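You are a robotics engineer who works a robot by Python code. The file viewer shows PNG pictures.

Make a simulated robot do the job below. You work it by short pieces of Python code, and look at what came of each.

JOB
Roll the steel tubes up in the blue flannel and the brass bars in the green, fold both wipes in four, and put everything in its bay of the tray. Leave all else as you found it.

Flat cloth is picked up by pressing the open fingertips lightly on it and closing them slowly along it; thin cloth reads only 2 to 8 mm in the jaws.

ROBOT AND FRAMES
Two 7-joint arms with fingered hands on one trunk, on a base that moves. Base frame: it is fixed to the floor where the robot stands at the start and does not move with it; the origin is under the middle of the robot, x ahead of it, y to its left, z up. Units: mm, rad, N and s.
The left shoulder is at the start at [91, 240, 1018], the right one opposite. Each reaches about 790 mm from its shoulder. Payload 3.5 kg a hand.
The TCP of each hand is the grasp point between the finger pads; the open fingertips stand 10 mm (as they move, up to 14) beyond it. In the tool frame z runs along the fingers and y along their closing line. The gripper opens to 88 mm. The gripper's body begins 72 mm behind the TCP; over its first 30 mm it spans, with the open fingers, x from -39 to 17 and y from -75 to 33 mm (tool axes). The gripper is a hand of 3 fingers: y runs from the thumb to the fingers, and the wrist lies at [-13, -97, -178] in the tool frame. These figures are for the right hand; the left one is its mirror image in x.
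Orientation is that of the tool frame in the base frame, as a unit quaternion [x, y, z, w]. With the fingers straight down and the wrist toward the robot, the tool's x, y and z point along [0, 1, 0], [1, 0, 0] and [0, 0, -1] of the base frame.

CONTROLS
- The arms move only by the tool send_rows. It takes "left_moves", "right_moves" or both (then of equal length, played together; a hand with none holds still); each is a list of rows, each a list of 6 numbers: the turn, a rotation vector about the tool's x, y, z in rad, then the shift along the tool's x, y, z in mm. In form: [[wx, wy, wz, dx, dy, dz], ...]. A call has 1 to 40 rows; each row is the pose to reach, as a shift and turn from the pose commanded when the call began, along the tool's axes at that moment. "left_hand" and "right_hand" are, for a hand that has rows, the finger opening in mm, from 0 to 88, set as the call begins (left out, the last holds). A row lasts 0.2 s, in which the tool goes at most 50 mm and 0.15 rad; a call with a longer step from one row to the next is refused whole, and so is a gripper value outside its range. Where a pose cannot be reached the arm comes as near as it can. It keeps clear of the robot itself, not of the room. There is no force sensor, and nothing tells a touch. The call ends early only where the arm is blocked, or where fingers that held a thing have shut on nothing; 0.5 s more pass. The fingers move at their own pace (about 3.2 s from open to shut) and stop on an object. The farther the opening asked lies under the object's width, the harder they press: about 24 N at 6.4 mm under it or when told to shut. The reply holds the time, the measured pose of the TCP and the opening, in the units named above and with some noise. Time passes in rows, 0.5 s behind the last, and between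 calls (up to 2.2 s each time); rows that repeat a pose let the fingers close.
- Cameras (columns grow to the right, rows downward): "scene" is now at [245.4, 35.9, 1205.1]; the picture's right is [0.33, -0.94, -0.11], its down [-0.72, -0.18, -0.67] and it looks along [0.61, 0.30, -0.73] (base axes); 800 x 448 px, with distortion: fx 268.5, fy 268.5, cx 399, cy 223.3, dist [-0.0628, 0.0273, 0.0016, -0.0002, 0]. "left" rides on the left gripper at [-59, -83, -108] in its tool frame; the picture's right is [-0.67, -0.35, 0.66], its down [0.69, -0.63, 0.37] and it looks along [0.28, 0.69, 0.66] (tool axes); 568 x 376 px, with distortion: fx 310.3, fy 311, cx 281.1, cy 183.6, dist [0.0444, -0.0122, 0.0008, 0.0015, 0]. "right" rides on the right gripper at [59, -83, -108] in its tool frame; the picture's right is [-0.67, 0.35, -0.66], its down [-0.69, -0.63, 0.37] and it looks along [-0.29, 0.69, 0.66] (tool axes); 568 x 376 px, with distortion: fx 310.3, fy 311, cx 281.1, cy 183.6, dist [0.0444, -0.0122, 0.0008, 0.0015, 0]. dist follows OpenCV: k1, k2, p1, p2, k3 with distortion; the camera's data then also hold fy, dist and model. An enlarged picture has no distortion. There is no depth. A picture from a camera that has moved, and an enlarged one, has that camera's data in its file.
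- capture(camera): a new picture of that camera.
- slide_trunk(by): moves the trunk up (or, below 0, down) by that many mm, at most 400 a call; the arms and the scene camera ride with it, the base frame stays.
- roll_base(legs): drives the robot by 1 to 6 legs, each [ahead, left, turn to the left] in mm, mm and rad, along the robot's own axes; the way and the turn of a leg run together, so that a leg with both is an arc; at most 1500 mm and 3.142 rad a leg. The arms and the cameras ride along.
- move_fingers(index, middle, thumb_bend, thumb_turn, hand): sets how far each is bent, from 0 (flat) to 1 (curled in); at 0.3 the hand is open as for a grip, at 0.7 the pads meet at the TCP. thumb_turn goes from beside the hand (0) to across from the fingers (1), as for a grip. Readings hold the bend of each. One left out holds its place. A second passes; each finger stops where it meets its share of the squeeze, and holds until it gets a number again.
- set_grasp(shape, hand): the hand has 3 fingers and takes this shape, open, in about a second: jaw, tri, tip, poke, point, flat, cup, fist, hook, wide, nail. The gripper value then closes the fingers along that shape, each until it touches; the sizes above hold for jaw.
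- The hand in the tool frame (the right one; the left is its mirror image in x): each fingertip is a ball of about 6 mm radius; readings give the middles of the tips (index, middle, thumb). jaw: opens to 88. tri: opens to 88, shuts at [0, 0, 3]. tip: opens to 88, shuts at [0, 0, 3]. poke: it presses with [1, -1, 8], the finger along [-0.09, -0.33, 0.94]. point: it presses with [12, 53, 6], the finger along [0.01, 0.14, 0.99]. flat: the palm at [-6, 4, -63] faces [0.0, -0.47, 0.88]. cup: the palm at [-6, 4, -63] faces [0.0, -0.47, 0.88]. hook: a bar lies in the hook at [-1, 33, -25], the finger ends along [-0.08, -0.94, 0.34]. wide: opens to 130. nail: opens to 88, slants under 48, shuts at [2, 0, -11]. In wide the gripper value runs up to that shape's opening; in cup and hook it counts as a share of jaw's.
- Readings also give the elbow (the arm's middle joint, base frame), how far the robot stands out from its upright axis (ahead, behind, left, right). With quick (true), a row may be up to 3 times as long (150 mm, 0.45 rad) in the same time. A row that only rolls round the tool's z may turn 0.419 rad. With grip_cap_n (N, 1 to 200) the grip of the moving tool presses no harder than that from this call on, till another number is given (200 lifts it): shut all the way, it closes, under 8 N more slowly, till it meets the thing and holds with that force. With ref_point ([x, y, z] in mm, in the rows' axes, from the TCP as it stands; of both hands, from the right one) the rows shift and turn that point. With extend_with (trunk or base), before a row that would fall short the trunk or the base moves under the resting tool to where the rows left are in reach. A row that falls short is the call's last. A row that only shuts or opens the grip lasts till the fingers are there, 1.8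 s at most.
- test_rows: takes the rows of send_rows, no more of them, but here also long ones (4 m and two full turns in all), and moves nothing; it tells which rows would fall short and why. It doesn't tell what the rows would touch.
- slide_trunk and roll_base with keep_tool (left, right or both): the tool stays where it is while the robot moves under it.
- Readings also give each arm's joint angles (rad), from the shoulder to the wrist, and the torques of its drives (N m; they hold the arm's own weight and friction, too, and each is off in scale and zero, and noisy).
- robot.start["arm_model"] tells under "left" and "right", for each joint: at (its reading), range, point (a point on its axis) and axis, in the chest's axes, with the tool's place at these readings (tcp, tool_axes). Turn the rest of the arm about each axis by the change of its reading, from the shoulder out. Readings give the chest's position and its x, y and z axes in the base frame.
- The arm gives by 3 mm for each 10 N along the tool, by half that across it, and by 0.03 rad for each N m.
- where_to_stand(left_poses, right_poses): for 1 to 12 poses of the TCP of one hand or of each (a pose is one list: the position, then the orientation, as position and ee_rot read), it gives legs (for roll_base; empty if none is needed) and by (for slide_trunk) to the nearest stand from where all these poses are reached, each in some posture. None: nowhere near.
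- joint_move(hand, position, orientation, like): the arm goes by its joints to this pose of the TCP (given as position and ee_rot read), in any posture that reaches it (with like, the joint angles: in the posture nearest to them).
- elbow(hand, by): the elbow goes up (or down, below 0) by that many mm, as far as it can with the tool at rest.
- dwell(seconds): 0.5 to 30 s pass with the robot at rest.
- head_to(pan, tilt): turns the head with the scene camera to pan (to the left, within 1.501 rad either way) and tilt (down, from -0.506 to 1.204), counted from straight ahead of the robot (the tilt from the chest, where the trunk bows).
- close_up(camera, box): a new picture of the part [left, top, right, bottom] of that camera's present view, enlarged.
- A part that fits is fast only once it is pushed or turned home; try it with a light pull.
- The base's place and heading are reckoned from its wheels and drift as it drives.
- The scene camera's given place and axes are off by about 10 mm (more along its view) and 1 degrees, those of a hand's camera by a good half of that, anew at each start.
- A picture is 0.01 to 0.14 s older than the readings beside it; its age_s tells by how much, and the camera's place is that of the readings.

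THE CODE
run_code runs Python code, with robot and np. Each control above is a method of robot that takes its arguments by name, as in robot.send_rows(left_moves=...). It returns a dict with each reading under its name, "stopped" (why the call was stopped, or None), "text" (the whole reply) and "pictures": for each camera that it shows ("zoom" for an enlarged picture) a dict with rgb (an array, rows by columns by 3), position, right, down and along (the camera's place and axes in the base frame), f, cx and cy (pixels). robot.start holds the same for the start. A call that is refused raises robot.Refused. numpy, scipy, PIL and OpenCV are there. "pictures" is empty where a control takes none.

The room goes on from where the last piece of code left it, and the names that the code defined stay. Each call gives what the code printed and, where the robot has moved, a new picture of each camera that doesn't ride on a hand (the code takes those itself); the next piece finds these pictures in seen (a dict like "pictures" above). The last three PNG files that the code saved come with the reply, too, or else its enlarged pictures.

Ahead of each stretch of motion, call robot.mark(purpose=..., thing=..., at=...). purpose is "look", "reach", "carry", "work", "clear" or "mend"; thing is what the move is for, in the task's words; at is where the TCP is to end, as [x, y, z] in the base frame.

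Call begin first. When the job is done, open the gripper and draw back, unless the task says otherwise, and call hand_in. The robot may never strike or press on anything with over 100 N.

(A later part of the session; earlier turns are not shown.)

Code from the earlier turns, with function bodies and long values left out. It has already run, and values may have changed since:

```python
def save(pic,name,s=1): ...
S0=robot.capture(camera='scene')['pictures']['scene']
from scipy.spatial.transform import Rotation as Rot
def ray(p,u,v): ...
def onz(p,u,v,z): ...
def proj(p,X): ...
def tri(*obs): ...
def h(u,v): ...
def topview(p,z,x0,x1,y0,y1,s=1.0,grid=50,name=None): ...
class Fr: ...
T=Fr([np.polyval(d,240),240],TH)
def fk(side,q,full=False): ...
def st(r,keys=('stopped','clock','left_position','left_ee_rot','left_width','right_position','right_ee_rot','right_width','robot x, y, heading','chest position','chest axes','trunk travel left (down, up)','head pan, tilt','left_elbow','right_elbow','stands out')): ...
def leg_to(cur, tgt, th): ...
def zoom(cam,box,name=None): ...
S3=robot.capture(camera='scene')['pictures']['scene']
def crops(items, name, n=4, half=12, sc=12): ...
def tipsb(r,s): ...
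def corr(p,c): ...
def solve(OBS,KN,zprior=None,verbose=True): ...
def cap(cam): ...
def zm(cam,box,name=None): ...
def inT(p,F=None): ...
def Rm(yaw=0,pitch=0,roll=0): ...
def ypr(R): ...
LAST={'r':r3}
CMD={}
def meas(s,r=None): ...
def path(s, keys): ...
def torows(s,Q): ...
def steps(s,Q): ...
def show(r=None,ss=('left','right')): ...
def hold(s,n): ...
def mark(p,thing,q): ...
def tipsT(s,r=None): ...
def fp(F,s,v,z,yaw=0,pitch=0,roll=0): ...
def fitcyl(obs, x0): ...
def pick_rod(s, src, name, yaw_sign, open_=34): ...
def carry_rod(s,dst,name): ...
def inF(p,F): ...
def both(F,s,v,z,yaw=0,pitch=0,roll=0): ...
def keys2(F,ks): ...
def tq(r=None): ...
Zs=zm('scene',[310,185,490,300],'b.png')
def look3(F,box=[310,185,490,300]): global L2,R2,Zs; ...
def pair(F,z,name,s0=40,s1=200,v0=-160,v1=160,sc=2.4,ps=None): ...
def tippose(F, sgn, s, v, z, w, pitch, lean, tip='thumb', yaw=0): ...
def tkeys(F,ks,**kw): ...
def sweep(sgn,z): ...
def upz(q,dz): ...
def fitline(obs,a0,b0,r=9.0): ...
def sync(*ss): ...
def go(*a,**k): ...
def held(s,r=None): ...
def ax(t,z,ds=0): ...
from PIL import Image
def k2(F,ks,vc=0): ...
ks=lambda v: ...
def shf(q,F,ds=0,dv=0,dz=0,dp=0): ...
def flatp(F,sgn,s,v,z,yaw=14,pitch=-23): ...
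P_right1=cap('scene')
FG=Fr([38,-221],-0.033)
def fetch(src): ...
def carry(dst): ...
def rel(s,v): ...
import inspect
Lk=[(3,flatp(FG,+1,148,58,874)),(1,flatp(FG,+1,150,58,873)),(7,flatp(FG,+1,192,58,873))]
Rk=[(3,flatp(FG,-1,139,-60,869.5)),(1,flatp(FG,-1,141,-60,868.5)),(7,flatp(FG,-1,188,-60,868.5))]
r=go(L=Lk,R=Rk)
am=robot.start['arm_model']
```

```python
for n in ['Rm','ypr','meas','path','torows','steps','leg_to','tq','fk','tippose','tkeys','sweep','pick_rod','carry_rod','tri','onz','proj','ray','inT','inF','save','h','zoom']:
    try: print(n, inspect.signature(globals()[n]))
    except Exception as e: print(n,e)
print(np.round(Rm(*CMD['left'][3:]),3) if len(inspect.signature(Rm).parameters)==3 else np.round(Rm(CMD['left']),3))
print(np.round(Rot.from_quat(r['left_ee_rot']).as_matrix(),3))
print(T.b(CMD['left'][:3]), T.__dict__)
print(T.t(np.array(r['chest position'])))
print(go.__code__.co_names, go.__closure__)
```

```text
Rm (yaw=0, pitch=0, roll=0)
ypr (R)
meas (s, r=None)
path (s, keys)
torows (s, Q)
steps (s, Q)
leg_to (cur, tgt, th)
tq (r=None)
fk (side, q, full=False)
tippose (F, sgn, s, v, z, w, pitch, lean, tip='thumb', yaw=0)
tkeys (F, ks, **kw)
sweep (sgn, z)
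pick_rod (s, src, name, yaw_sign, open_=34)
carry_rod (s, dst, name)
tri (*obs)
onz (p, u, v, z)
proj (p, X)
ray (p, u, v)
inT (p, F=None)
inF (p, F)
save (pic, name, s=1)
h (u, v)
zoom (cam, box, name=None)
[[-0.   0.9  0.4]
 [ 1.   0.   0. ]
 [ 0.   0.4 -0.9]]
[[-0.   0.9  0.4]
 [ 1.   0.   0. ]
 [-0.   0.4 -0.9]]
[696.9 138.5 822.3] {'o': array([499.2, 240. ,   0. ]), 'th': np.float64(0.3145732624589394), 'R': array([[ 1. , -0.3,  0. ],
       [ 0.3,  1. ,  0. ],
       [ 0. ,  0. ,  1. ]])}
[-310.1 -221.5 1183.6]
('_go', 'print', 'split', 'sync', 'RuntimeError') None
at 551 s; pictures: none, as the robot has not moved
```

```python
np.set_printoptions(precision=3,suppress=True)
print(Rm(*CMD['left'][3:])); print(Rot.from_quat(r['left_ee_rot']).as_matrix())
np.set_printoptions(precision=1,suppress=True)
def bp(q):
    q=np.array(q,float); return [float(x) for x in T.b(q[:3])]+[float(x) for x in Rot.from_matrix(Rm(*q[3:])).as_quat()]
def wts(Lp=None,Rp=None):
    kw={}
    if Lp: kw['left_poses']=[bp(q) for q in Lp]
    if Rp: kw['right_poses']=[bp(q) for q in Rp]
    o=robot.where_to_stand(**kw); print(o['text'][:400]); return o
print(bp(CMD['left']), r['left_position'], r['left_ee_rot'])
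o=wts([[615,151,865,0,0,-10]],[[615,19,865,0,0,10]])
o=wts([[615,151,865,0,-20,-10]],[[615,19,865,0,-20,10]])
o=wts([[500,151,865,0,0,-10]],[[500,19,865,0,0,10]])
o=wts(None,[[515,-575,865,0,0,0]])
o=wts([[590,690,858,0,0,0]],[[600,470,858,0,0,0]])
```

```text
[[-0.037  0.92   0.39 ]
 [ 0.999  0.034  0.015]
 [ 0.     0.391 -0.921]]
[[-0.037  0.92   0.389]
 [ 0.999  0.035  0.014]
 [-0.     0.389 -0.921]]
[696.8599349185179, 138.46182990672327, 822.312750938525, 0.679894552623645, 0.7056881917950121, 0.14357388529684778, 0.13832611009692794] [696.2, 138.4, 823.9] [0.68, 0.706, 0.143, 0.138]
legs: [[225.0, 300.0, 0.0]]
by: -100.0
legs: [[225.0, 300.0, 0.0]]
by: -100.0
legs: [[225.0, 225.0, 0.0]]
by: -100.0
legs: [[225.0, 0.0, 0.0]]
by: -100.0
legs: [[225.0, 675.0, 0.0]]
by: -100.0
at 551 s; pictures: scene
```

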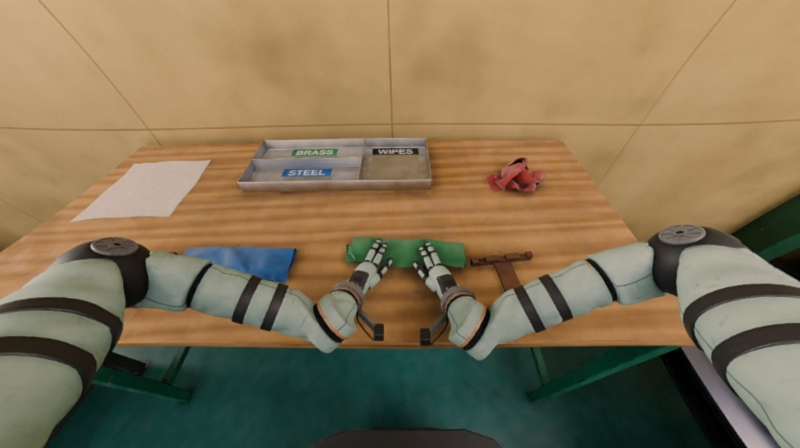

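```python
qL=np.array([200,-110,960,0,-5,0.]); qR=np.array([200,-340,960,0,-5,0.])
mark('clear','green flannel roll',qL)
Lk=[(3,flatp(FG,+1,188,58,900)),(6,qL)]
Rk=[(3,flatp(FG,-1,184,-60,898)),(6,qR)]
r=go(L=Lk,R=Rk)
r=robot.set_grasp(shape='jaw',hand='left'); r=robot.set_grasp(shape='jaw',hand='right'); LAST['r']=r
Sg=cap('scene'); Zg=zm('scene',[310,185,490,300],'a.png'); Zred=zm('scene',[460,140,580,207],'b.png')
robot.mark(purpose='look',thing='room between robot and table',at=[float(x) for x in T.b(qL[:3])])
r=robot.head_to(pan=0,tilt=1.2); LAST['r']=r
Sd=r['pictures']['scene']; print(T.t(Sd['position']))
show()
```

```text
t553.6 left [ 199.1 -109.9  961.2   -0.1   -5.    -0.3] err [-0.9  0.1  1.2 -0.1 -0.  -0.3] w 0.0 bend [0.0, 0.0, 0.7, 0.0]
t553.6 right [ 198.7 -339.   962.3    0.4   -4.9    0.1] err [-1.3  1.   2.3  0.4  0.1  0.1] w 0.0 bend [0.0, 0.0, 0.7, 0.0]
Traceback (most recent call last):
  File "code181", line 10, in <module>
    Sd=r['pictures']['scene']; print(T.t(Sd['position']))
       ~~~~~~~~~~~~~^^^^^^^^^
KeyError: 'scene'
at 557 s; pictures: scene, a.png, b.png
```

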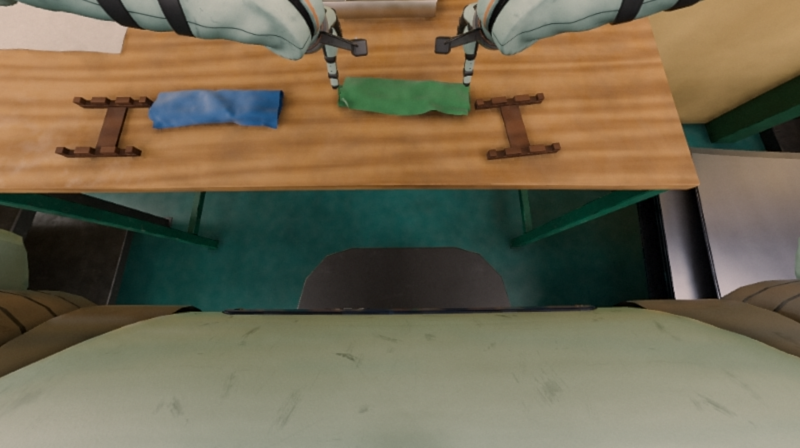

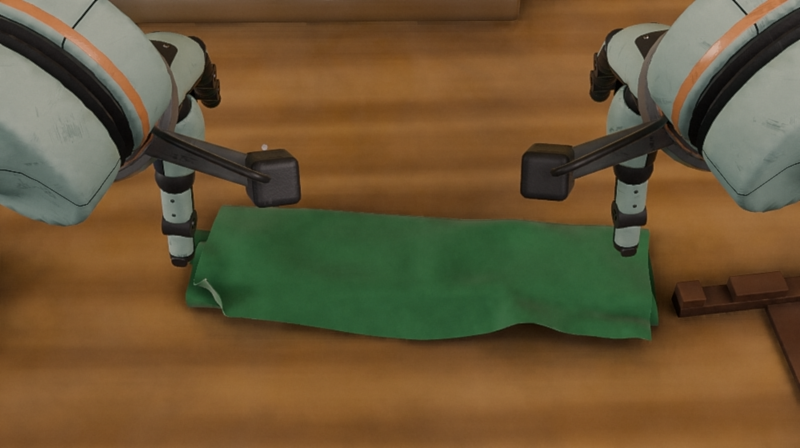

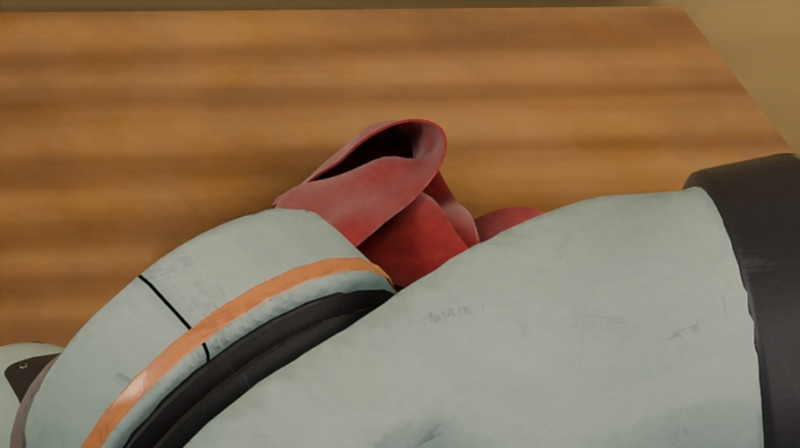

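```python
Sd=cap('scene'); P=inT(Sd); print(P['position'],P['along'])
for z in (1250,1150,1000,850,300): print('chest edge',z,onz(P,410,309,z))
for z in (150,200,250,300,350): print('base front',z,onz(P,410,247,z),onz(P,360,248,z),onz(P,325,258,z),onz(P,300,303,z),onz(P,510,303,z),onz(P,480,256,z))
print('right leg foot',onz(P,512,243,0),onz(P,515,248,0),'left leg foot',onz(P,216,245,0))
print('table',onz(P,410,187,850),onz(P,697,183,850),onz(P,20,189,850),onz(P,655,30,850))
zm('scene',[470,170,730,316],'a.png'); zm('scene',[0,170,260,316],'b.png'); show()
```

```text
[-201.3 -218.3 1339.3] [ 0.2  0.  -1. ]
chest edge 1250 [-206.8 -221.1 1250. ]
chest edge 1150 [-213.  -224.3 1150. ]
chest edge 1000 [-222.4 -229.  1000. ]
chest edge 850 [-231.7 -233.7  850. ]
chest edge 300 [-265.9 -251.   300. ]
base front 150 [  -9.3 -263.   150. ] [ -9.6 -39.2 150. ] [-51.9 116.7 150. ] [-244.4  216.9  150. ] [-261.  -686.1  150. ] [ -56.  -573.5  150. ]
base front 200 [ -17.3 -261.1  200. ] [-17.7 -46.7 200. ] [-58.2 102.6 200. ] [-242.6  198.6  200. ] [-258.4 -666.5  200. ] [ -62.1 -558.6  200. ]
base front 250 [ -25.4 -259.2  250. ] [-25.7 -54.2 250. ] [-64.4  88.5 250. ] [-240.8  180.3  250. ] [-255.9 -646.8  250. ] [ -68.2 -543.7  250. ]
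base front 300 [ -33.5 -257.3  300. ] [-33.8 -61.8 300. ] [-70.7  74.5 300. ] [-239.  162.  300.] [-253.4 -627.1  300. ] [ -74.3 -528.7  300. ]
base front 350 [ -41.6 -255.5  350. ] [-41.9 -69.3 350. ] [-77.   60.4 350. ] [-237.2  143.7  350. ] [-250.9 -607.5  350. ] [ -80.4 -513.8  350. ]
right leg foot [  24.8 -788.9    0. ] [  -1.2 -801.3    0. ] left leg foot [ 42.6 735.9   0. ]
table [  -4.3 -240.   850. ] [  -3.7 -819.3  850. ] [ 10.2 536.2 850. ] [ 388.4 -836.5  850. ]
t556.9 left [ 199.2 -110.   961.    -0.3   -5.    -0.3] err [-0.8 -0.   1.  -0.3 -0.  -0.3] w 87.3 bend [0.3, 0.3, 0.3, 0.97]
t556.9 right [ 198.9 -339.   961.5   -0.1   -4.9    0. ] err [-1.1  1.   1.5 -0.1  0.1  0. ] w 85.5 bend [0.31, 0.3, 0.3, 0.97]
at 557 s; pictures: a.png, b.png
```

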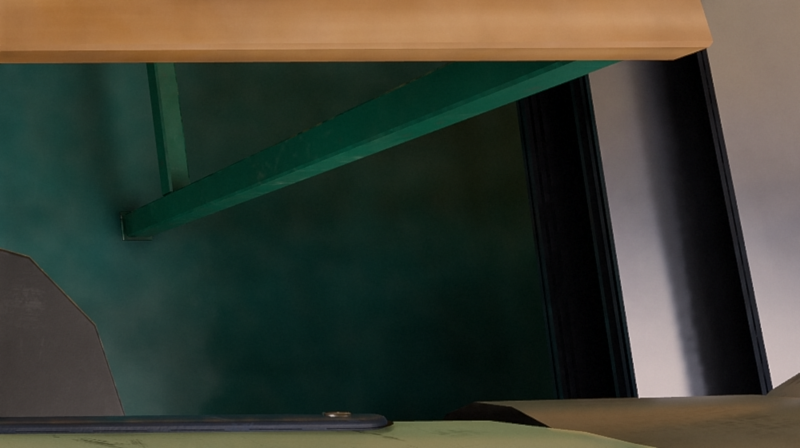

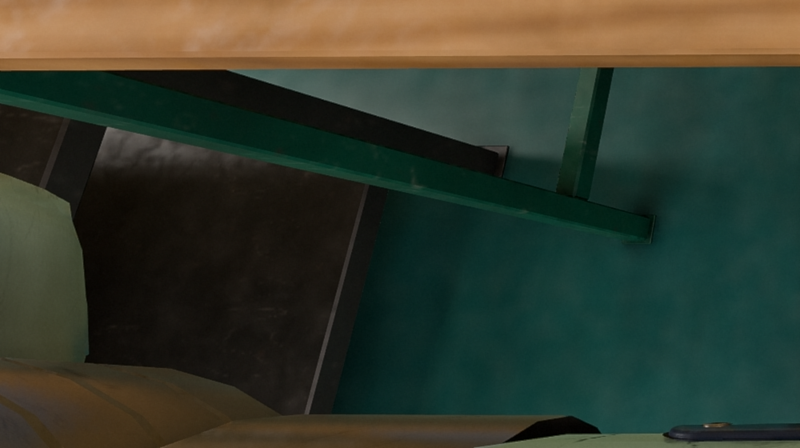

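```python
for n,v_ in list(globals().items()):
    if isinstance(v_,dict) and 'rgb' in v_ and 'position' in v_ and v_['rgb'].shape[1]==800 and v_['f']<300:
        P=inT(v_); print(n,P['position'],np.round(np.degrees(np.arcsin(-P['along'][2])),1),np.round(np.degrees(np.arctan2(P['along'][1],P['along'][0])),1))
im=Image.fromarray(Sg['rgb'][400:448,290:530]).resize((1200,240),Image.BICUBIC)
im2=Image.fromarray(Sd['rgb'][235:320,285:525]).resize((1200,425),Image.BICUBIC)
W=Image.new('RGB',(1200,665)); W.paste(im,(0,0)); W.paste(im2,(0,240)); W.save('a.png')
zm('scene',[285,220,525,354],'b.png')
```

```text
p [-163.  -219.1 1379.4] 48.3 -0.1
S0 [-304.5 -115.6 1205.1] 47.1 7.8
P [-807.9 -219.1 1339.3] 75.7 -17.5
S1 [-240.1  180.4 1387.6] 43.1 -0.5
S2 [-229.3  180.2 1414.4] 27.7 -0.5
S3 [-244.1  180.3 1381.1] 47.1 -0.5
c3 [-233.6  184.3 1380. ] 48.1 -0.2
P_right0 [-220.2  107.2 1358. ] 61.2 -66.3
P_right1 [-221.  -296.1 1357.9] 61.3 -66.2
Sg [-161.8 -218.5 1378.5] 48.3 -0.1
Sd [-201.3 -218.3 1339.3] 75.7 0.5
at 557 s; pictures: a.png, b.png
```

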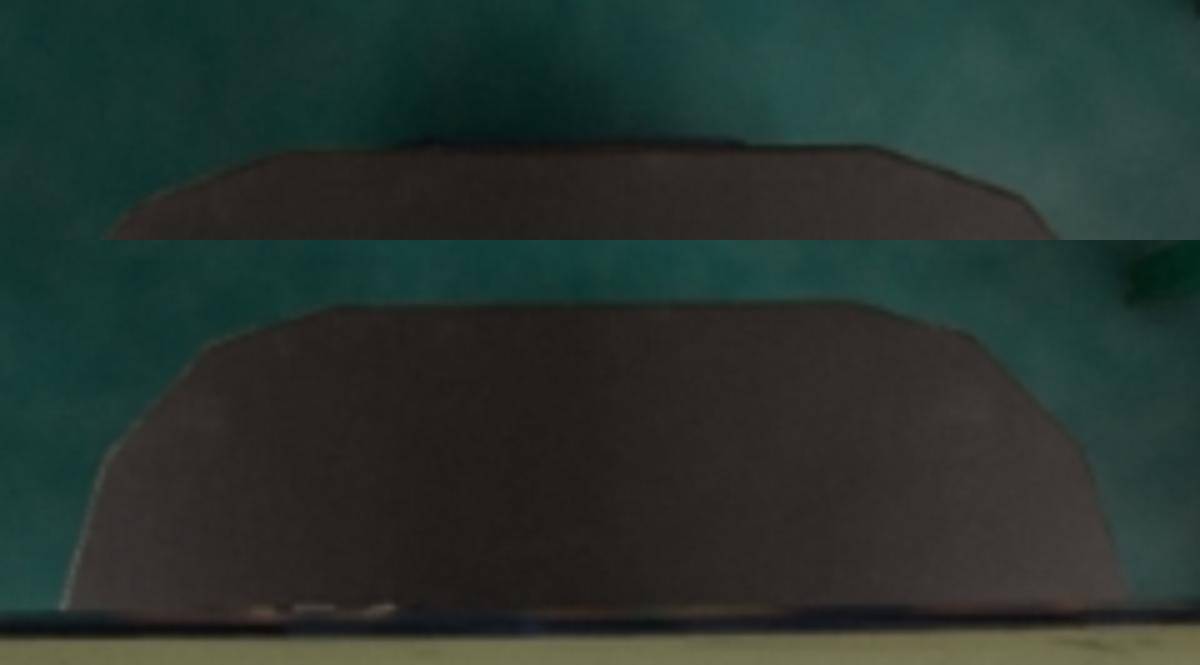

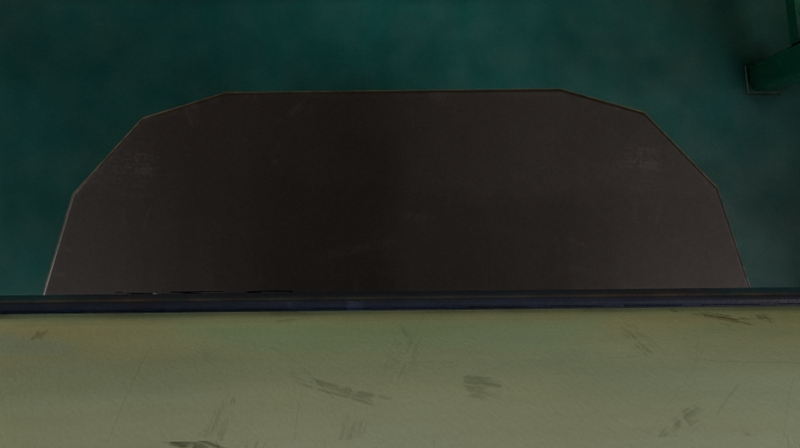

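```python
A=inT(Sg); B=inT(Sd)
for a,b in [((347,430.4),(351,248.4)),((464.4,429.2),(456,247.2)),((318,440),(326.6,256.4)),((494.4,439.4),(479.4,254))]:
    print(tri((A,a[0]-.5,a[1]-.5),(B,b[0]-.5,b[1]-.5)))
save(S0,'a.png',1.5); save(P_right1,'b.png',1.5); save(S3,'c.png',1.5)
```

```text
(array([-134.4, -142.2,  927.8]), [0.7, 0.7])
(array([-135.7, -303.1,  928.5]), [1.0, 1.0])
(array([-144. , -100.2,  911.3]), [0.8, 0.8])
(array([-147.2, -340. ,  928.2]), [0.3, 0.3])
at 557 s; pictures: a.png, b.png, c.png
```

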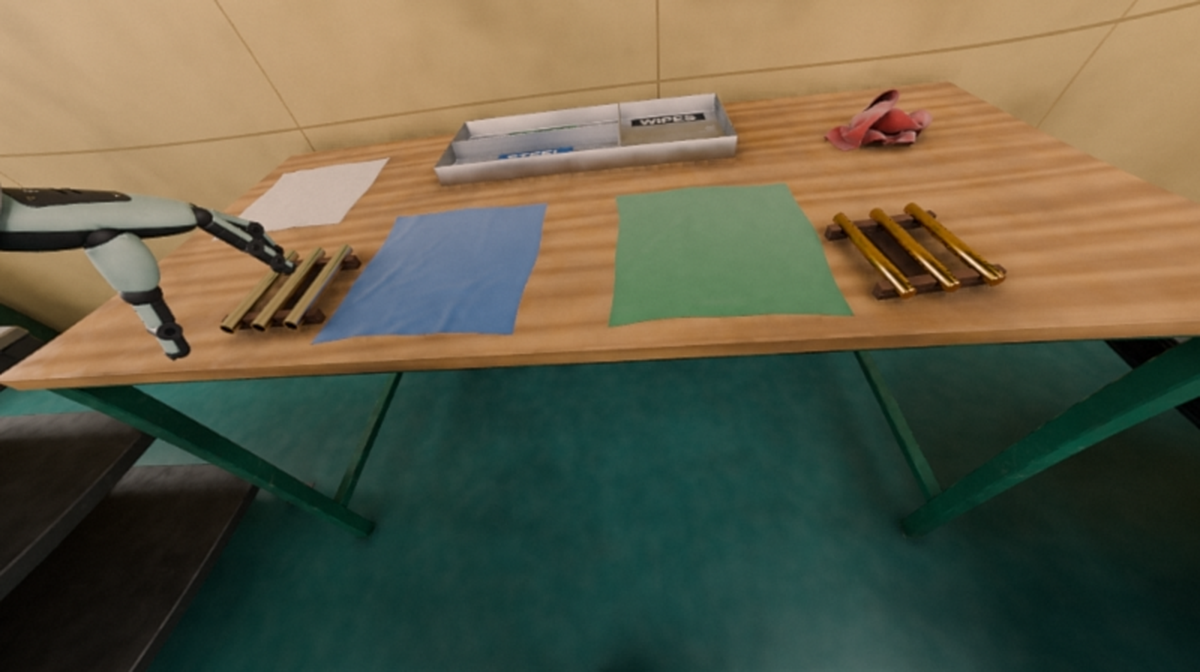

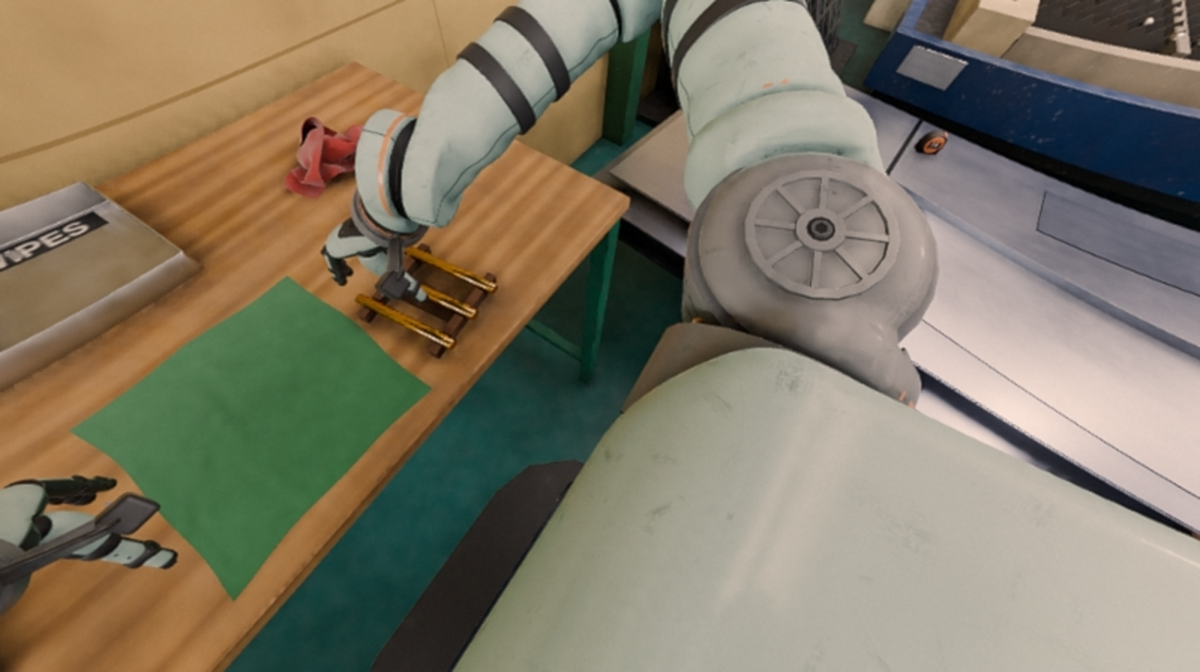

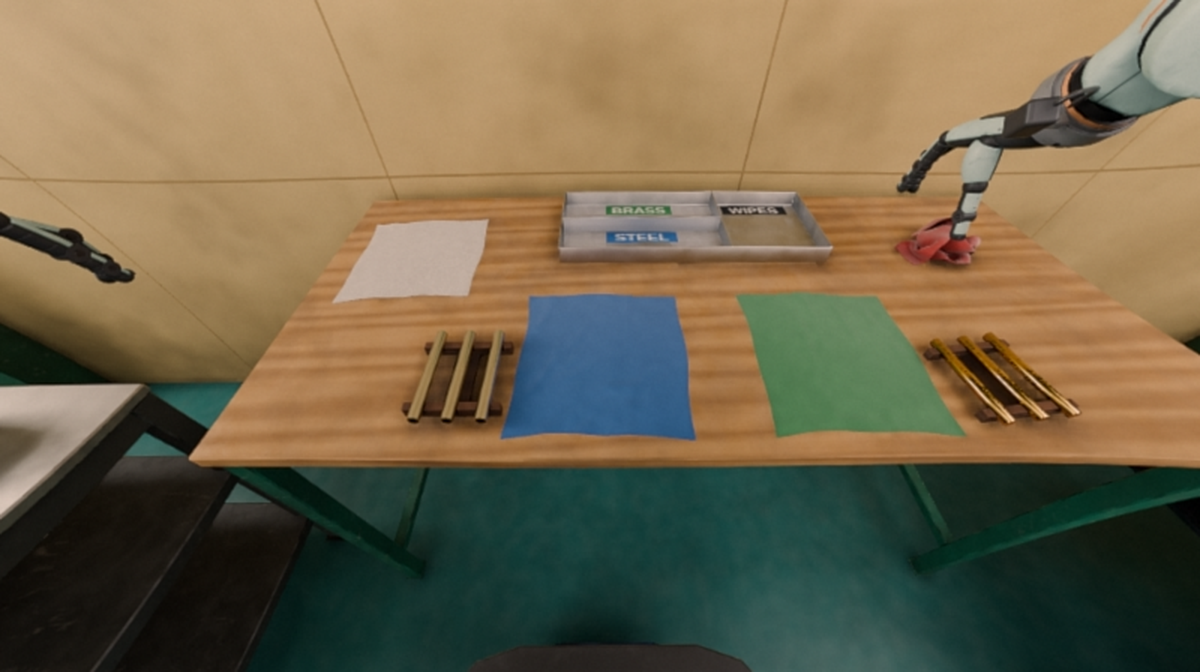

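```python
for u_ in (350,400,450,500,550,600,650,700,800,950):
    o=robot.where_to_stand(right_poses=[bp([u_,-459,900,0,0,0])]); print(u_,o['text'].replace('\n',' '))
print(o.keys())
```

```text
350 legs: [] by: -100.0
400 legs: [[75.0, 0.0, 0.0]] by: -100.0
450 legs: [[150.0, 0.0, 0.0]] by: 0.0
500 legs: [[150.0, 0.0, 0.0]] by: -100.0
550 legs: [[225.0, 0.0, 0.0]] by: -100.0
600 legs: [[225.0, 0.0, 0.0], [0.0, 0.0, 0.262]] by: -100.0
650 legs: [[225.0, 0.0, 0.0], [0.0, 0.0, 0.524]] by: -100.0
700 legs: [[225.0, -75.0, 0.0], [0.0, 0.0, 0.524]] by: -100.0
800 legs: None by: None
950 legs: None by: None
dict_keys(['stopped', 'text', 'legs', 'by', 'pictures'])
at 557 s; pictures: scene
```

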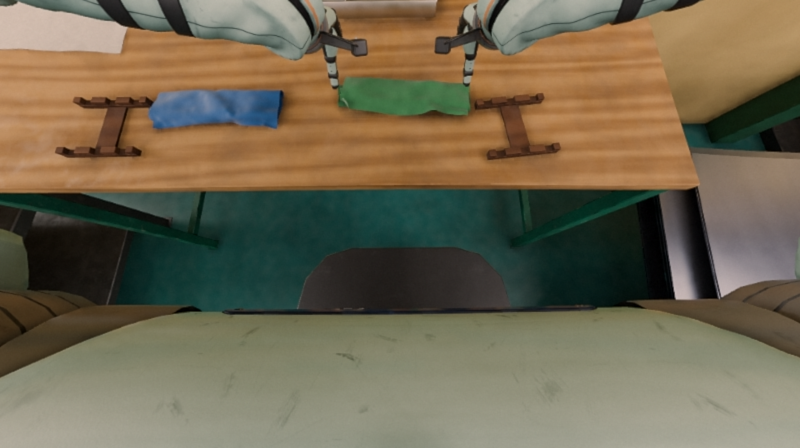

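```python
import time
t0=time.time()
for z_ in (760,1000,1100,1250,1400):
  for u_ in (420,480,540,600):
    o=robot.where_to_stand(left_poses=[bp([u_,21,z_,0,0,0])],right_poses=[bp([u_,-459,z_,0,0,0])]); print(z_,u_,o['text'].replace('\n',' '))
print(time.time()-t0)
```

```text
760 420 legs: [[75.0, 0.0, 0.0]] by: -200.0
760 480 legs: [[75.0, 0.0, 0.0]] by: -200.0
760 540 legs: [[225.0, 0.0, 0.0]] by: -100.0
760 600 legs: [[225.0, 0.0, 0.0]] by: -100.0
1000 420 legs: [[75.0, 0.0, 0.0]] by: -100.0
1000 480 legs: [[150.0, 0.0, 0.0]] by: -100.0
1000 540 legs: [[225.0, 0.0, 0.0]] by: -100.0
1000 600 legs: [[225.0, 0.0, 0.0]] by: -100.0
1100 420 legs: [[150.0, 0.0, 0.0]] by: 0.0
1100 480 legs: [[225.0, 0.0, 0.0]] by: -100.0
1100 540 legs: [[225.0, 0.0, 0.0]] by: -100.0
1100 600 legs: [[225.0, 0.0, 0.0]] by: -100.0
1250 420 legs: [[150.0, 0.0, 0.0]] by: 100.0
1250 480 legs: [[225.0, 0.0, 0.0]] by: -100.0
1250 540 legs: [[225.0, 0.0, 0.0]] by: -100.0
1250 600 legs: None by: None
1400 420 legs: [[150.0, 0.0, 0.0]] by: 100.0
1400 480 legs: None by: None
1400 540 legs: None by: None
1400 600 legs: None by: None
4.600855827331543
at 557 s; pictures: scene
```

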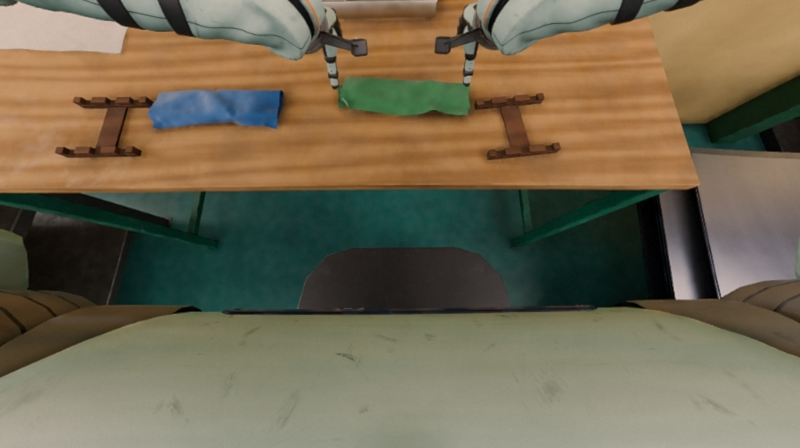

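```python
mark('reach','red wipe',CMD['right'])
r=robot.slide_trunk(by=-100,keep_tool='both'); LAST['r']=r; print(r['stopped']); sync(); show()
print(r['chest position'],T.t(np.array(r['chest position'])),r['chest axes'],r['stands out'],r['left_elbow'],r['right_elbow'])
Sd2=cap('scene'); save(Sd2,'a.png',1.5)
r=robot.head_to(pan=0,tilt=0.7); LAST['r']=r
Sg2=cap('scene'); save(Sg2,'b.png',1.5)
```

```text
None
t559.2 left [ 199.3 -109.3  962.1    0.3   -5.2    0.1] err [-0.9  0.2  1.2  0.   0.   0. ] w 87.3 bend [0.3, 0.3, 0.3, 0.97]
t559.2 right [ 198.7 -339.4  962.5   -0.1   -4.9    0. ] err [-0.9  0.2  1.2  0.   0.   0. ] w 85.5 bend [0.31, 0.3, 0.3, 0.97]
[309.5, -55.0, 1079.3] [-271.7 -221.8 1079.3] [[0.9278, 0.2945, -0.2291], [-0.3026, 0.9531, 0.0], [0.2183, 0.0693, 0.9734]] [580.0, 260.0, 470.0, 470.0] [465.0, 417.0, 1185.0] [705.0, -349.0, 1198.0]
at 560 s; pictures: scene, a.png, b.png
```

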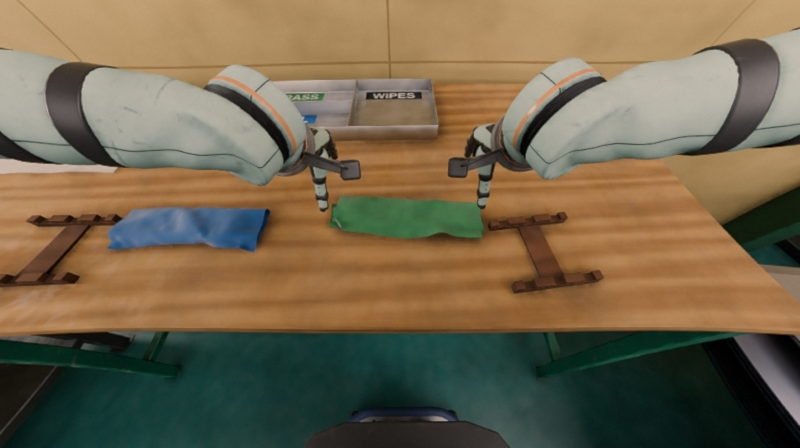

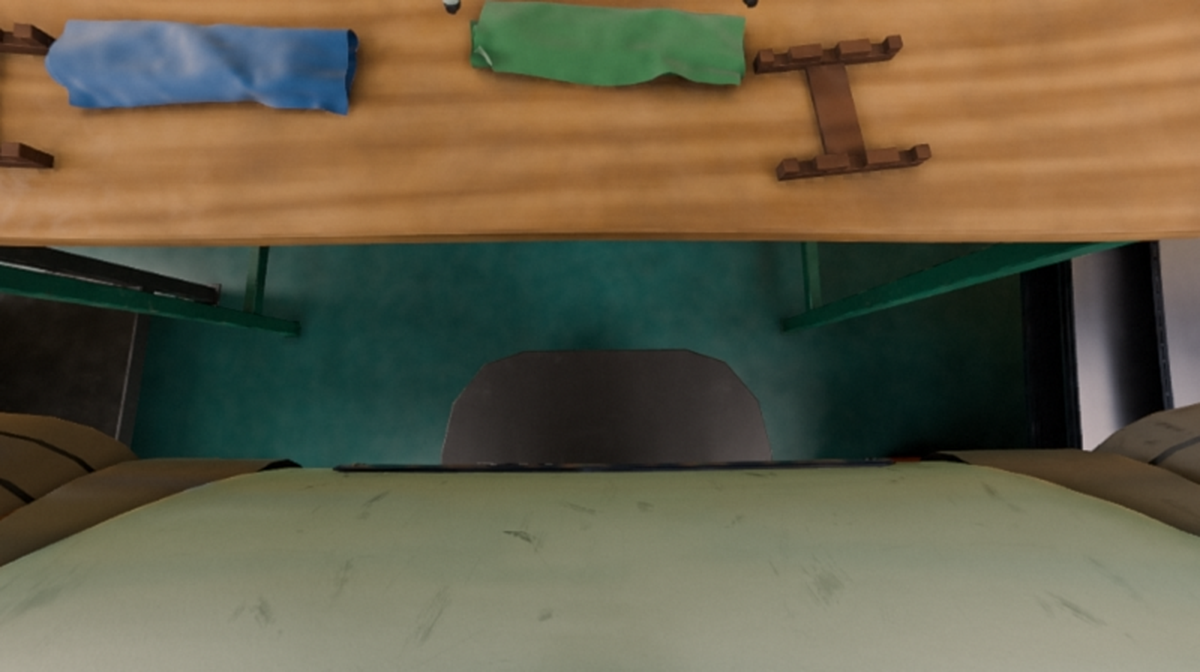

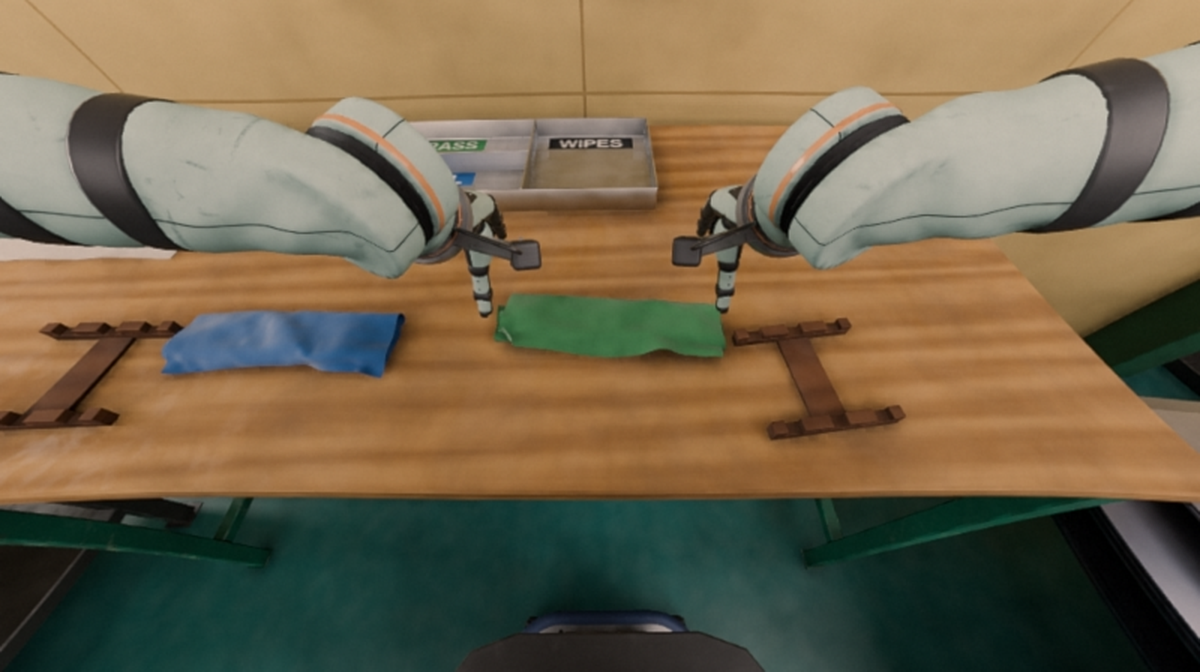

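```python
im=Image.fromarray(Sg2['rgb'][400:448,290:530]).resize((1200,240),Image.BICUBIC)
im2=Image.fromarray(Sd2['rgb'][225:310,285:525]).resize((1200,425),Image.BICUBIC)
W=Image.new('RGB',(1200,665)); W.paste(im,(0,0)); W.paste(im2,(0,240)); W.save('a.png')
zm('scene',[300,336,500,448],'b.png')
print(inT(Sg2)['position'],inT(Sd2)['position'])
```

```text
[ -99.5 -219.1 1256.5] [-145.1 -218.7 1220.7]
at 560 s; pictures: a.png, b.png
```

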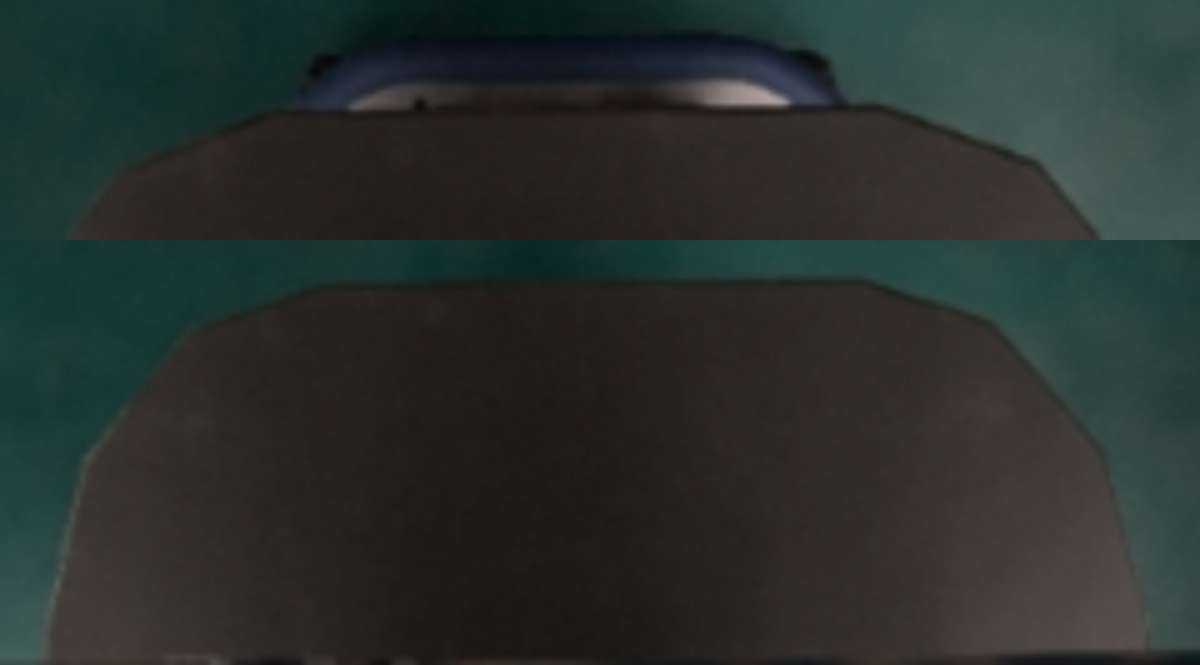

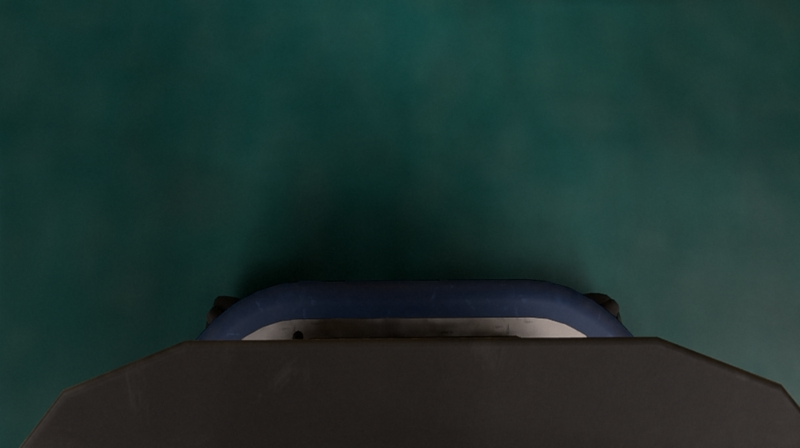

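```python
A=inT(Sg2); B=inT(Sd2)
for a,b in [((270,113),(318,287)),((880,106),(867,281)),((122,173),(192,330)),((1040,165),(992,322))]:
    print(tri((A,290+a[0]/5-.5,400+a[1]/5-.5),(B,285+b[0]/5-.5,225+(b[1]-240)/5-.5)))
for z in (100,200,300): print(z,onz(A,290+570/5,400+37/5,z),onz(A,290+295/5,400+105/5,z),onz(A,290+845/5,400+103/5,z))
def stand():
    r=LAST['r']; x=r['robot x, y, heading']; return T.t(np.array([x[0],x[1],0]))[:2], np.degrees(x[2]-T.th)
print(stand())
for v_ in (-480,-520,-560,-600):
    o=robot.where_to_stand(left_poses=[bp([560,v_+120,860,0,0,0])],right_poses=[bp([560,v_-120,860,0,0,0])]); print(v_,o['text'].replace('\n',' '))
    o=robot.where_to_stand(left_poses=[bp([500,v_+120,860,0,0,0])],right_poses=[bp([500,v_-120,860,0,0,0])]); print(v_,o['text'].replace('\n',' '))
```

```text
(array([-110.3, -141.5,  823.8]), [0.1, 0.1])
(array([-111.5, -303.4,  824.9]), [1.2, 1.2])
(array([-122.6, -105.1,  827.5]), [0.1, 0.1])
(array([-124.7, -341.6,  824.5]), [0.2, 0.2])
100 [ -87.2 -226.1  100. ] [-125.5  -30.7  100. ] [-130.3 -419.1  100. ]
200 [ -88.3 -225.5  200. ] [-123.3  -47.   200. ] [-127.7 -401.8  200. ]
300 [ -89.4 -224.9  300. ] [-121.   -63.3  300. ] [-125.  -384.5  300. ]
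(array([-313.4, -218.7]), np.float64(-0.49121175555517854))
-480 legs: [[225.0, -225.0, 0.0]] by: 0.0
-480 legs: [[225.0, -150.0, 0.0]] by: 0.0
-520 legs: [[225.0, -300.0, 0.0]] by: 0.0
-520 legs: [[225.0, -150.0, 0.0]] by: 0.0
-560 legs: [[225.0, -300.0, 0.0]] by: 0.0
-560 legs: [[225.0, -225.0, 0.0]] by: 0.0
-600 legs: [[225.0, -300.0, 0.0]] by: 0.0
-600 legs: [[225.0, -225.0, 0.0]] by: 0.0
at 560 s; pictures: scene
```

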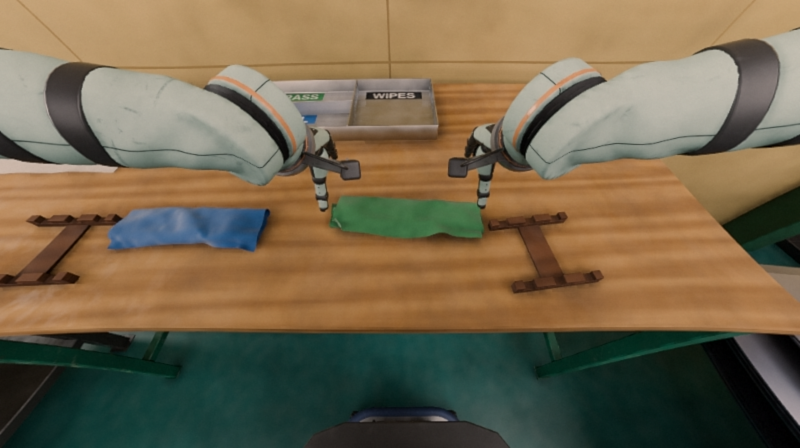

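```python
def prof(S,x0,x1,y0,y1):
    g=S['rgb'][y0:y1,x0:x1].astype(float).mean(1)
    return [(y0+i,tuple(np.round(g[i]).astype(int))) for i in range(len(g))]
for nm,S,rg in [('Sg2 table',Sg2,(324,338)),('Sd2 table',Sd2,(150,166)),('Sg2 plate',Sg2,(416,427)),('Sd2 plate',Sd2,(228,239))]:
    print(nm); print([(y,tuple(int(c) for c in t)) for y,t in prof(S,392,408,*rg)])
```

```text
Sg2 table
[(324, (143, 95, 48)), (325, (142, 94, 48)), (326, (139, 92, 47)), (327, (127, 84, 41)), (328, (119, 79, 40)), (329, (104, 68, 32)), (330, (86, 53, 21)), (331, (84, 57, 28)), (332, (80, 65, 41)), (333, (60, 67, 51)), (334, (39, 67, 58)), (335, (29, 69, 64)), (336, (26, 70, 66)), (337, (25, 71, 66))]
Sd2 table
[(150, (140, 92, 45)), (151, (138, 91, 44)), (152, (134, 88, 44)), (153, (130, 88, 46)), (154, (119, 80, 42)), (155, (94, 59, 24)), (156, (84, 52, 20)), (157, (86, 56, 25)), (158, (87, 61, 32)), (159, (80, 68, 44)), (160, (58, 68, 53)), (161, (37, 69, 60)), (162, (29, 72, 66)), (163, (27, 73, 68)), (164, (26, 74, 69)), (165, (27, 74, 69))]
Sg2 plate
[(416, (29, 29, 34)), (417, (40, 39, 39)), (418, (40, 36, 35)), (419, (38, 34, 31)), (420, (33, 29, 25)), (421, (29, 23, 19)), (422, (31, 26, 21)), (423, (38, 32, 28)), (424, (40, 35, 32)), (425, (40, 36, 32)), (426, (39, 35, 32))]
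Sd2 plate
[(228, (15, 45, 41)), (229, (14, 44, 40)), (230, (15, 43, 40)), (231, (16, 42, 38)), (232, (20, 39, 35)), (233, (25, 34, 30)), (234, (31, 32, 28)), (235, (36, 33, 29)), (236, (37, 32, 29)), (237, (36, 31, 28)), (238, (36, 31, 28))]
at 560 s; pictures: none, as the robot has not moved
```

```python
def tri2(A,ya,B,yb,x=400):
    a=ray(A,x,ya); b=ray(B,x,yb)
    a=np.array(a).ravel()[-3:]; b=np.array(b).ravel()[-3:]
    M=np.array([[a[0],-b[0]],[a[2],-b[2]]]); t=np.linalg.solve(M,(B['position']-A['position'])[[0,2]])
    return (A['position']+t[0]*a)[[0,2]]
A=inT(Sg2); B=inT(Sd2)
print('table top edge',tri2(A,329,B,154.5)); print('table lower edge',tri2(A,333,B,160)); print('plate',tri2(A,421,B,233))
print(onz(A,400,329,850),onz(B,400,154.5,850))
for z in (810,820,830): print(z,onz(A,400,333,z),onz(B,400,160,z))
A=inT(Sg); B=inT(Sd)
for nm,S,rg in [('Sg table',Sg,(338,352)),('Sd table',Sd,(182,194)),('Sg plate',Sg,(424,434)),('Sd plate',Sd,(243,252))]:
    print(nm); print([(y,tuple(int(c) for c in t)) for y,t in prof(S,392,408,*rg)])
```

```text
table top edge [  3.2 844.1]
table lower edge [  2.2 824.2]
plate [-110.1  819.5]
[   1.8 -218.1  850. ] [   0.9 -220.9  850. ]
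810 [   5.5 -217.9  810. ] [   7.5 -221.   810. ]
820 [   3.2 -217.9  820. ] [   3.8 -220.9  820. ]
830 [   0.8 -217.9  830. ] [   0.  -220.9  830. ]
Sg table
[(338, (146, 98, 51)), (339, (145, 98, 50)), (340, (143, 95, 48)), (341, (141, 93, 47)), (342, (140, 92, 47)), (343, (140, 94, 50)), (344, (130, 88, 47)), (345, (101, 64, 27)), (346, (92, 60, 27)), (347, (91, 68, 40)), (348, (78, 74, 53)), (349, (50, 70, 58)), (350, (32, 70, 63)), (351, (28, 72, 67))]
Sd table
[(182, (142, 93, 47)), (183, (147, 99, 54)), (184, (144, 99, 57)), (185, (106, 67, 28)), (186, (97, 62, 26)), (187, (101, 71, 38)), (188, (93, 78, 51)), (189, (64, 74, 57)), (190, (40, 72, 63)), (191, (31, 76, 70)), (192, (29, 77, 72)), (193, (29, 77, 72))]
Sg plate
[(424, (9, 33, 29)), (425, (8, 31, 28)), (426, (10, 29, 28)), (427, (13, 25, 26)), (428, (15, 20, 21)), (429, (22, 21, 20)), (430, (27, 23, 20)), (431, (35, 30, 27)), (432, (38, 33, 30)), (433, (38, 33, 30))]
Sd plate
[(243, (19, 56, 51)), (244, (19, 55, 50)), (245, (21, 54, 50)), (246, (25, 52, 46)), (247, (27, 42, 37)), (248, (28, 32, 27)), (249, (33, 31, 27)), (250, (34, 31, 28)), (251, (34, 31, 28))]
at 560 s; pictures: none, as the robot has not moved
```

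```python
qL=np.array([170,-20,985,0,-5,0.]); qR=np.array([170,-430,985,0,-5,0.])
mark('reach','red wipe',[355,-700,955,0,0,0])
r=go(L=[(4,qL)],R=[(4,qR)])
r=robot.slide_trunk(by=-30); LAST['r']=r; print(r['stopped']); sync(); show()
print(T.t(np.array(r['chest position'])),r['chest axes'][0],r['stands out'],r['left_elbow'],r['right_elbow'])
for v_ in (-480,-560,85,560):
  for u_ in (500,560,620):
    o=robot.where_to_stand(left_poses=[bp([u_,v_+120,860,0,0,0])],right_poses=[bp([u_,v_-120,860,0,0,0])]); print(v_,u_,o['text'].replace('\n',' '))
```

```text
t561.7 left [169.6 -19.6 984.7  -0.3  -4.7  -0.1] err [-0.4  0.4 -0.3 -0.3  0.3 -0.1] w 87.3 bend [0.3, 0.3, 0.3, 0.97]
t561.7 right [ 169.3 -429.6  984.9   -0.    -4.9    0.1] err [-0.7  0.4 -0.1 -0.   0.1  0.1] w 85.5 bend [0.31, 0.3, 0.3, 0.97]
None
t562.7 left [167.6 -19.7 956.6  -0.1  -5.   -0.2] err [-0.9  0.2  1.2  0.   0.   0. ] w 87.3 bend [0.3, 0.3, 0.3, 0.97]
t562.7 right [ 167.7 -429.7  957.    -0.    -5.1    0. ] err [-0.9  0.2  1.2  0.   0.   0. ] w 85.5 bend [0.31, 0.3, 0.3, 0.97]
[-258.8 -221.9 1044.1] [0.9162, 0.2908, -0.2758] [540.0, 260.0, 550.0, 550.0] [375.0, 477.0, 1120.0] [669.0, -451.0, 1122.0]
-480 500 legs: [[225.0, -75.0, 0.0]] by: 0.0
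-480 560 legs: [[225.0, -225.0, 0.0]] by: 0.0
-480 620 legs: [[225.0, -225.0, 0.0]] by: 0.0
-560 500 legs: [[225.0, -150.0, 0.0]] by: 0.0
-560 560 legs: [[225.0, -300.0, 0.0]] by: 0.0
-560 620 legs: [[225.0, -300.0, 0.0]] by: 0.0
85 500 legs: [[225.0, 150.0, 0.0]] by: 0.0
85 560 legs: [[225.0, 225.0, 0.0]] by: 0.0
85 620 legs: [[225.0, 300.0, 0.0]] by: 0.0
560 500 legs: [[225.0, 600.0, 0.0]] by: 0.0
560 560 legs: [[225.0, 675.0, 0.0]] by: 0.0
560 620 legs: [[225.0, 675.0, 0.0]] by: 0.0
at 563 s; pictures: scene
```

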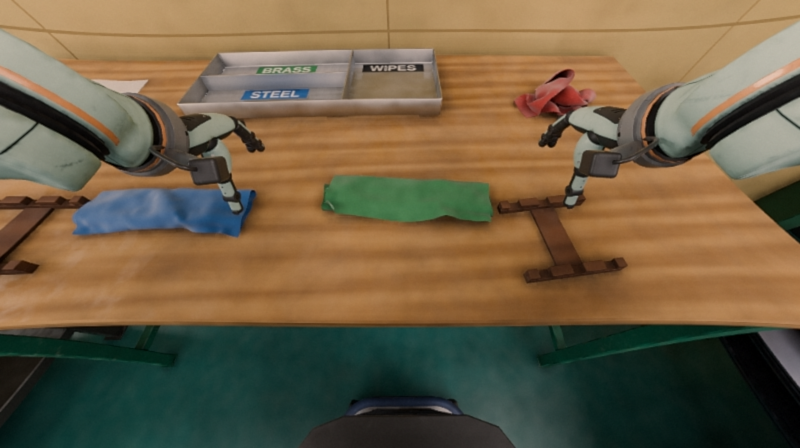

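```python
Zr0=zm('scene',[495,55,615,122],'c.png'); Sr0=cap('scene')
mark('reach','red wipe',[358,-680,955,0,0,0])
r=robot.roll_base(legs=[[192,-248.4,0]]); LAST['r']=r; print(r['stopped']); sync(); show(); print(stand(),T.t(np.array(r['chest position'])))
Sr1=cap('scene'); Rr1=cap('right'); save(Rr1,'b.png',2)
P=inT(Sr1); print(P['position']); c=proj(P,np.array([515,-575,880.])); print(c)
c=np.array(c).ravel(); Zr1=zm('scene',[int(c[0]-70),int(c[1]-40),int(c[0]+70),int(c[1]+39)],'a.png')
```

```text
None
t564.9 left [ 360.7 -272.9  955.8   -0.4   -4.9   -0.3] err [-0.9  0.2  1.2  0.   0.   0. ] w 87.3 bend [0.3, 0.3, 0.3, 0.97]
t564.9 right [ 358.8 -682.9  957.    -0.3   -5.    -0. ] err [-0.9  0.2  1.2  0.   0.   0. ] w 85.5 bend [0.31, 0.3, 0.3, 0.97]
(array([-121.3, -474.9]), np.float64(-1.0641695506860023)) [ -66.4 -472.9 1044.1]
[ 114.2 -470.7 1212.8]
[[451.9 138.7]]
at 565 s; pictures: scene, c.png, b.png, a.png
```

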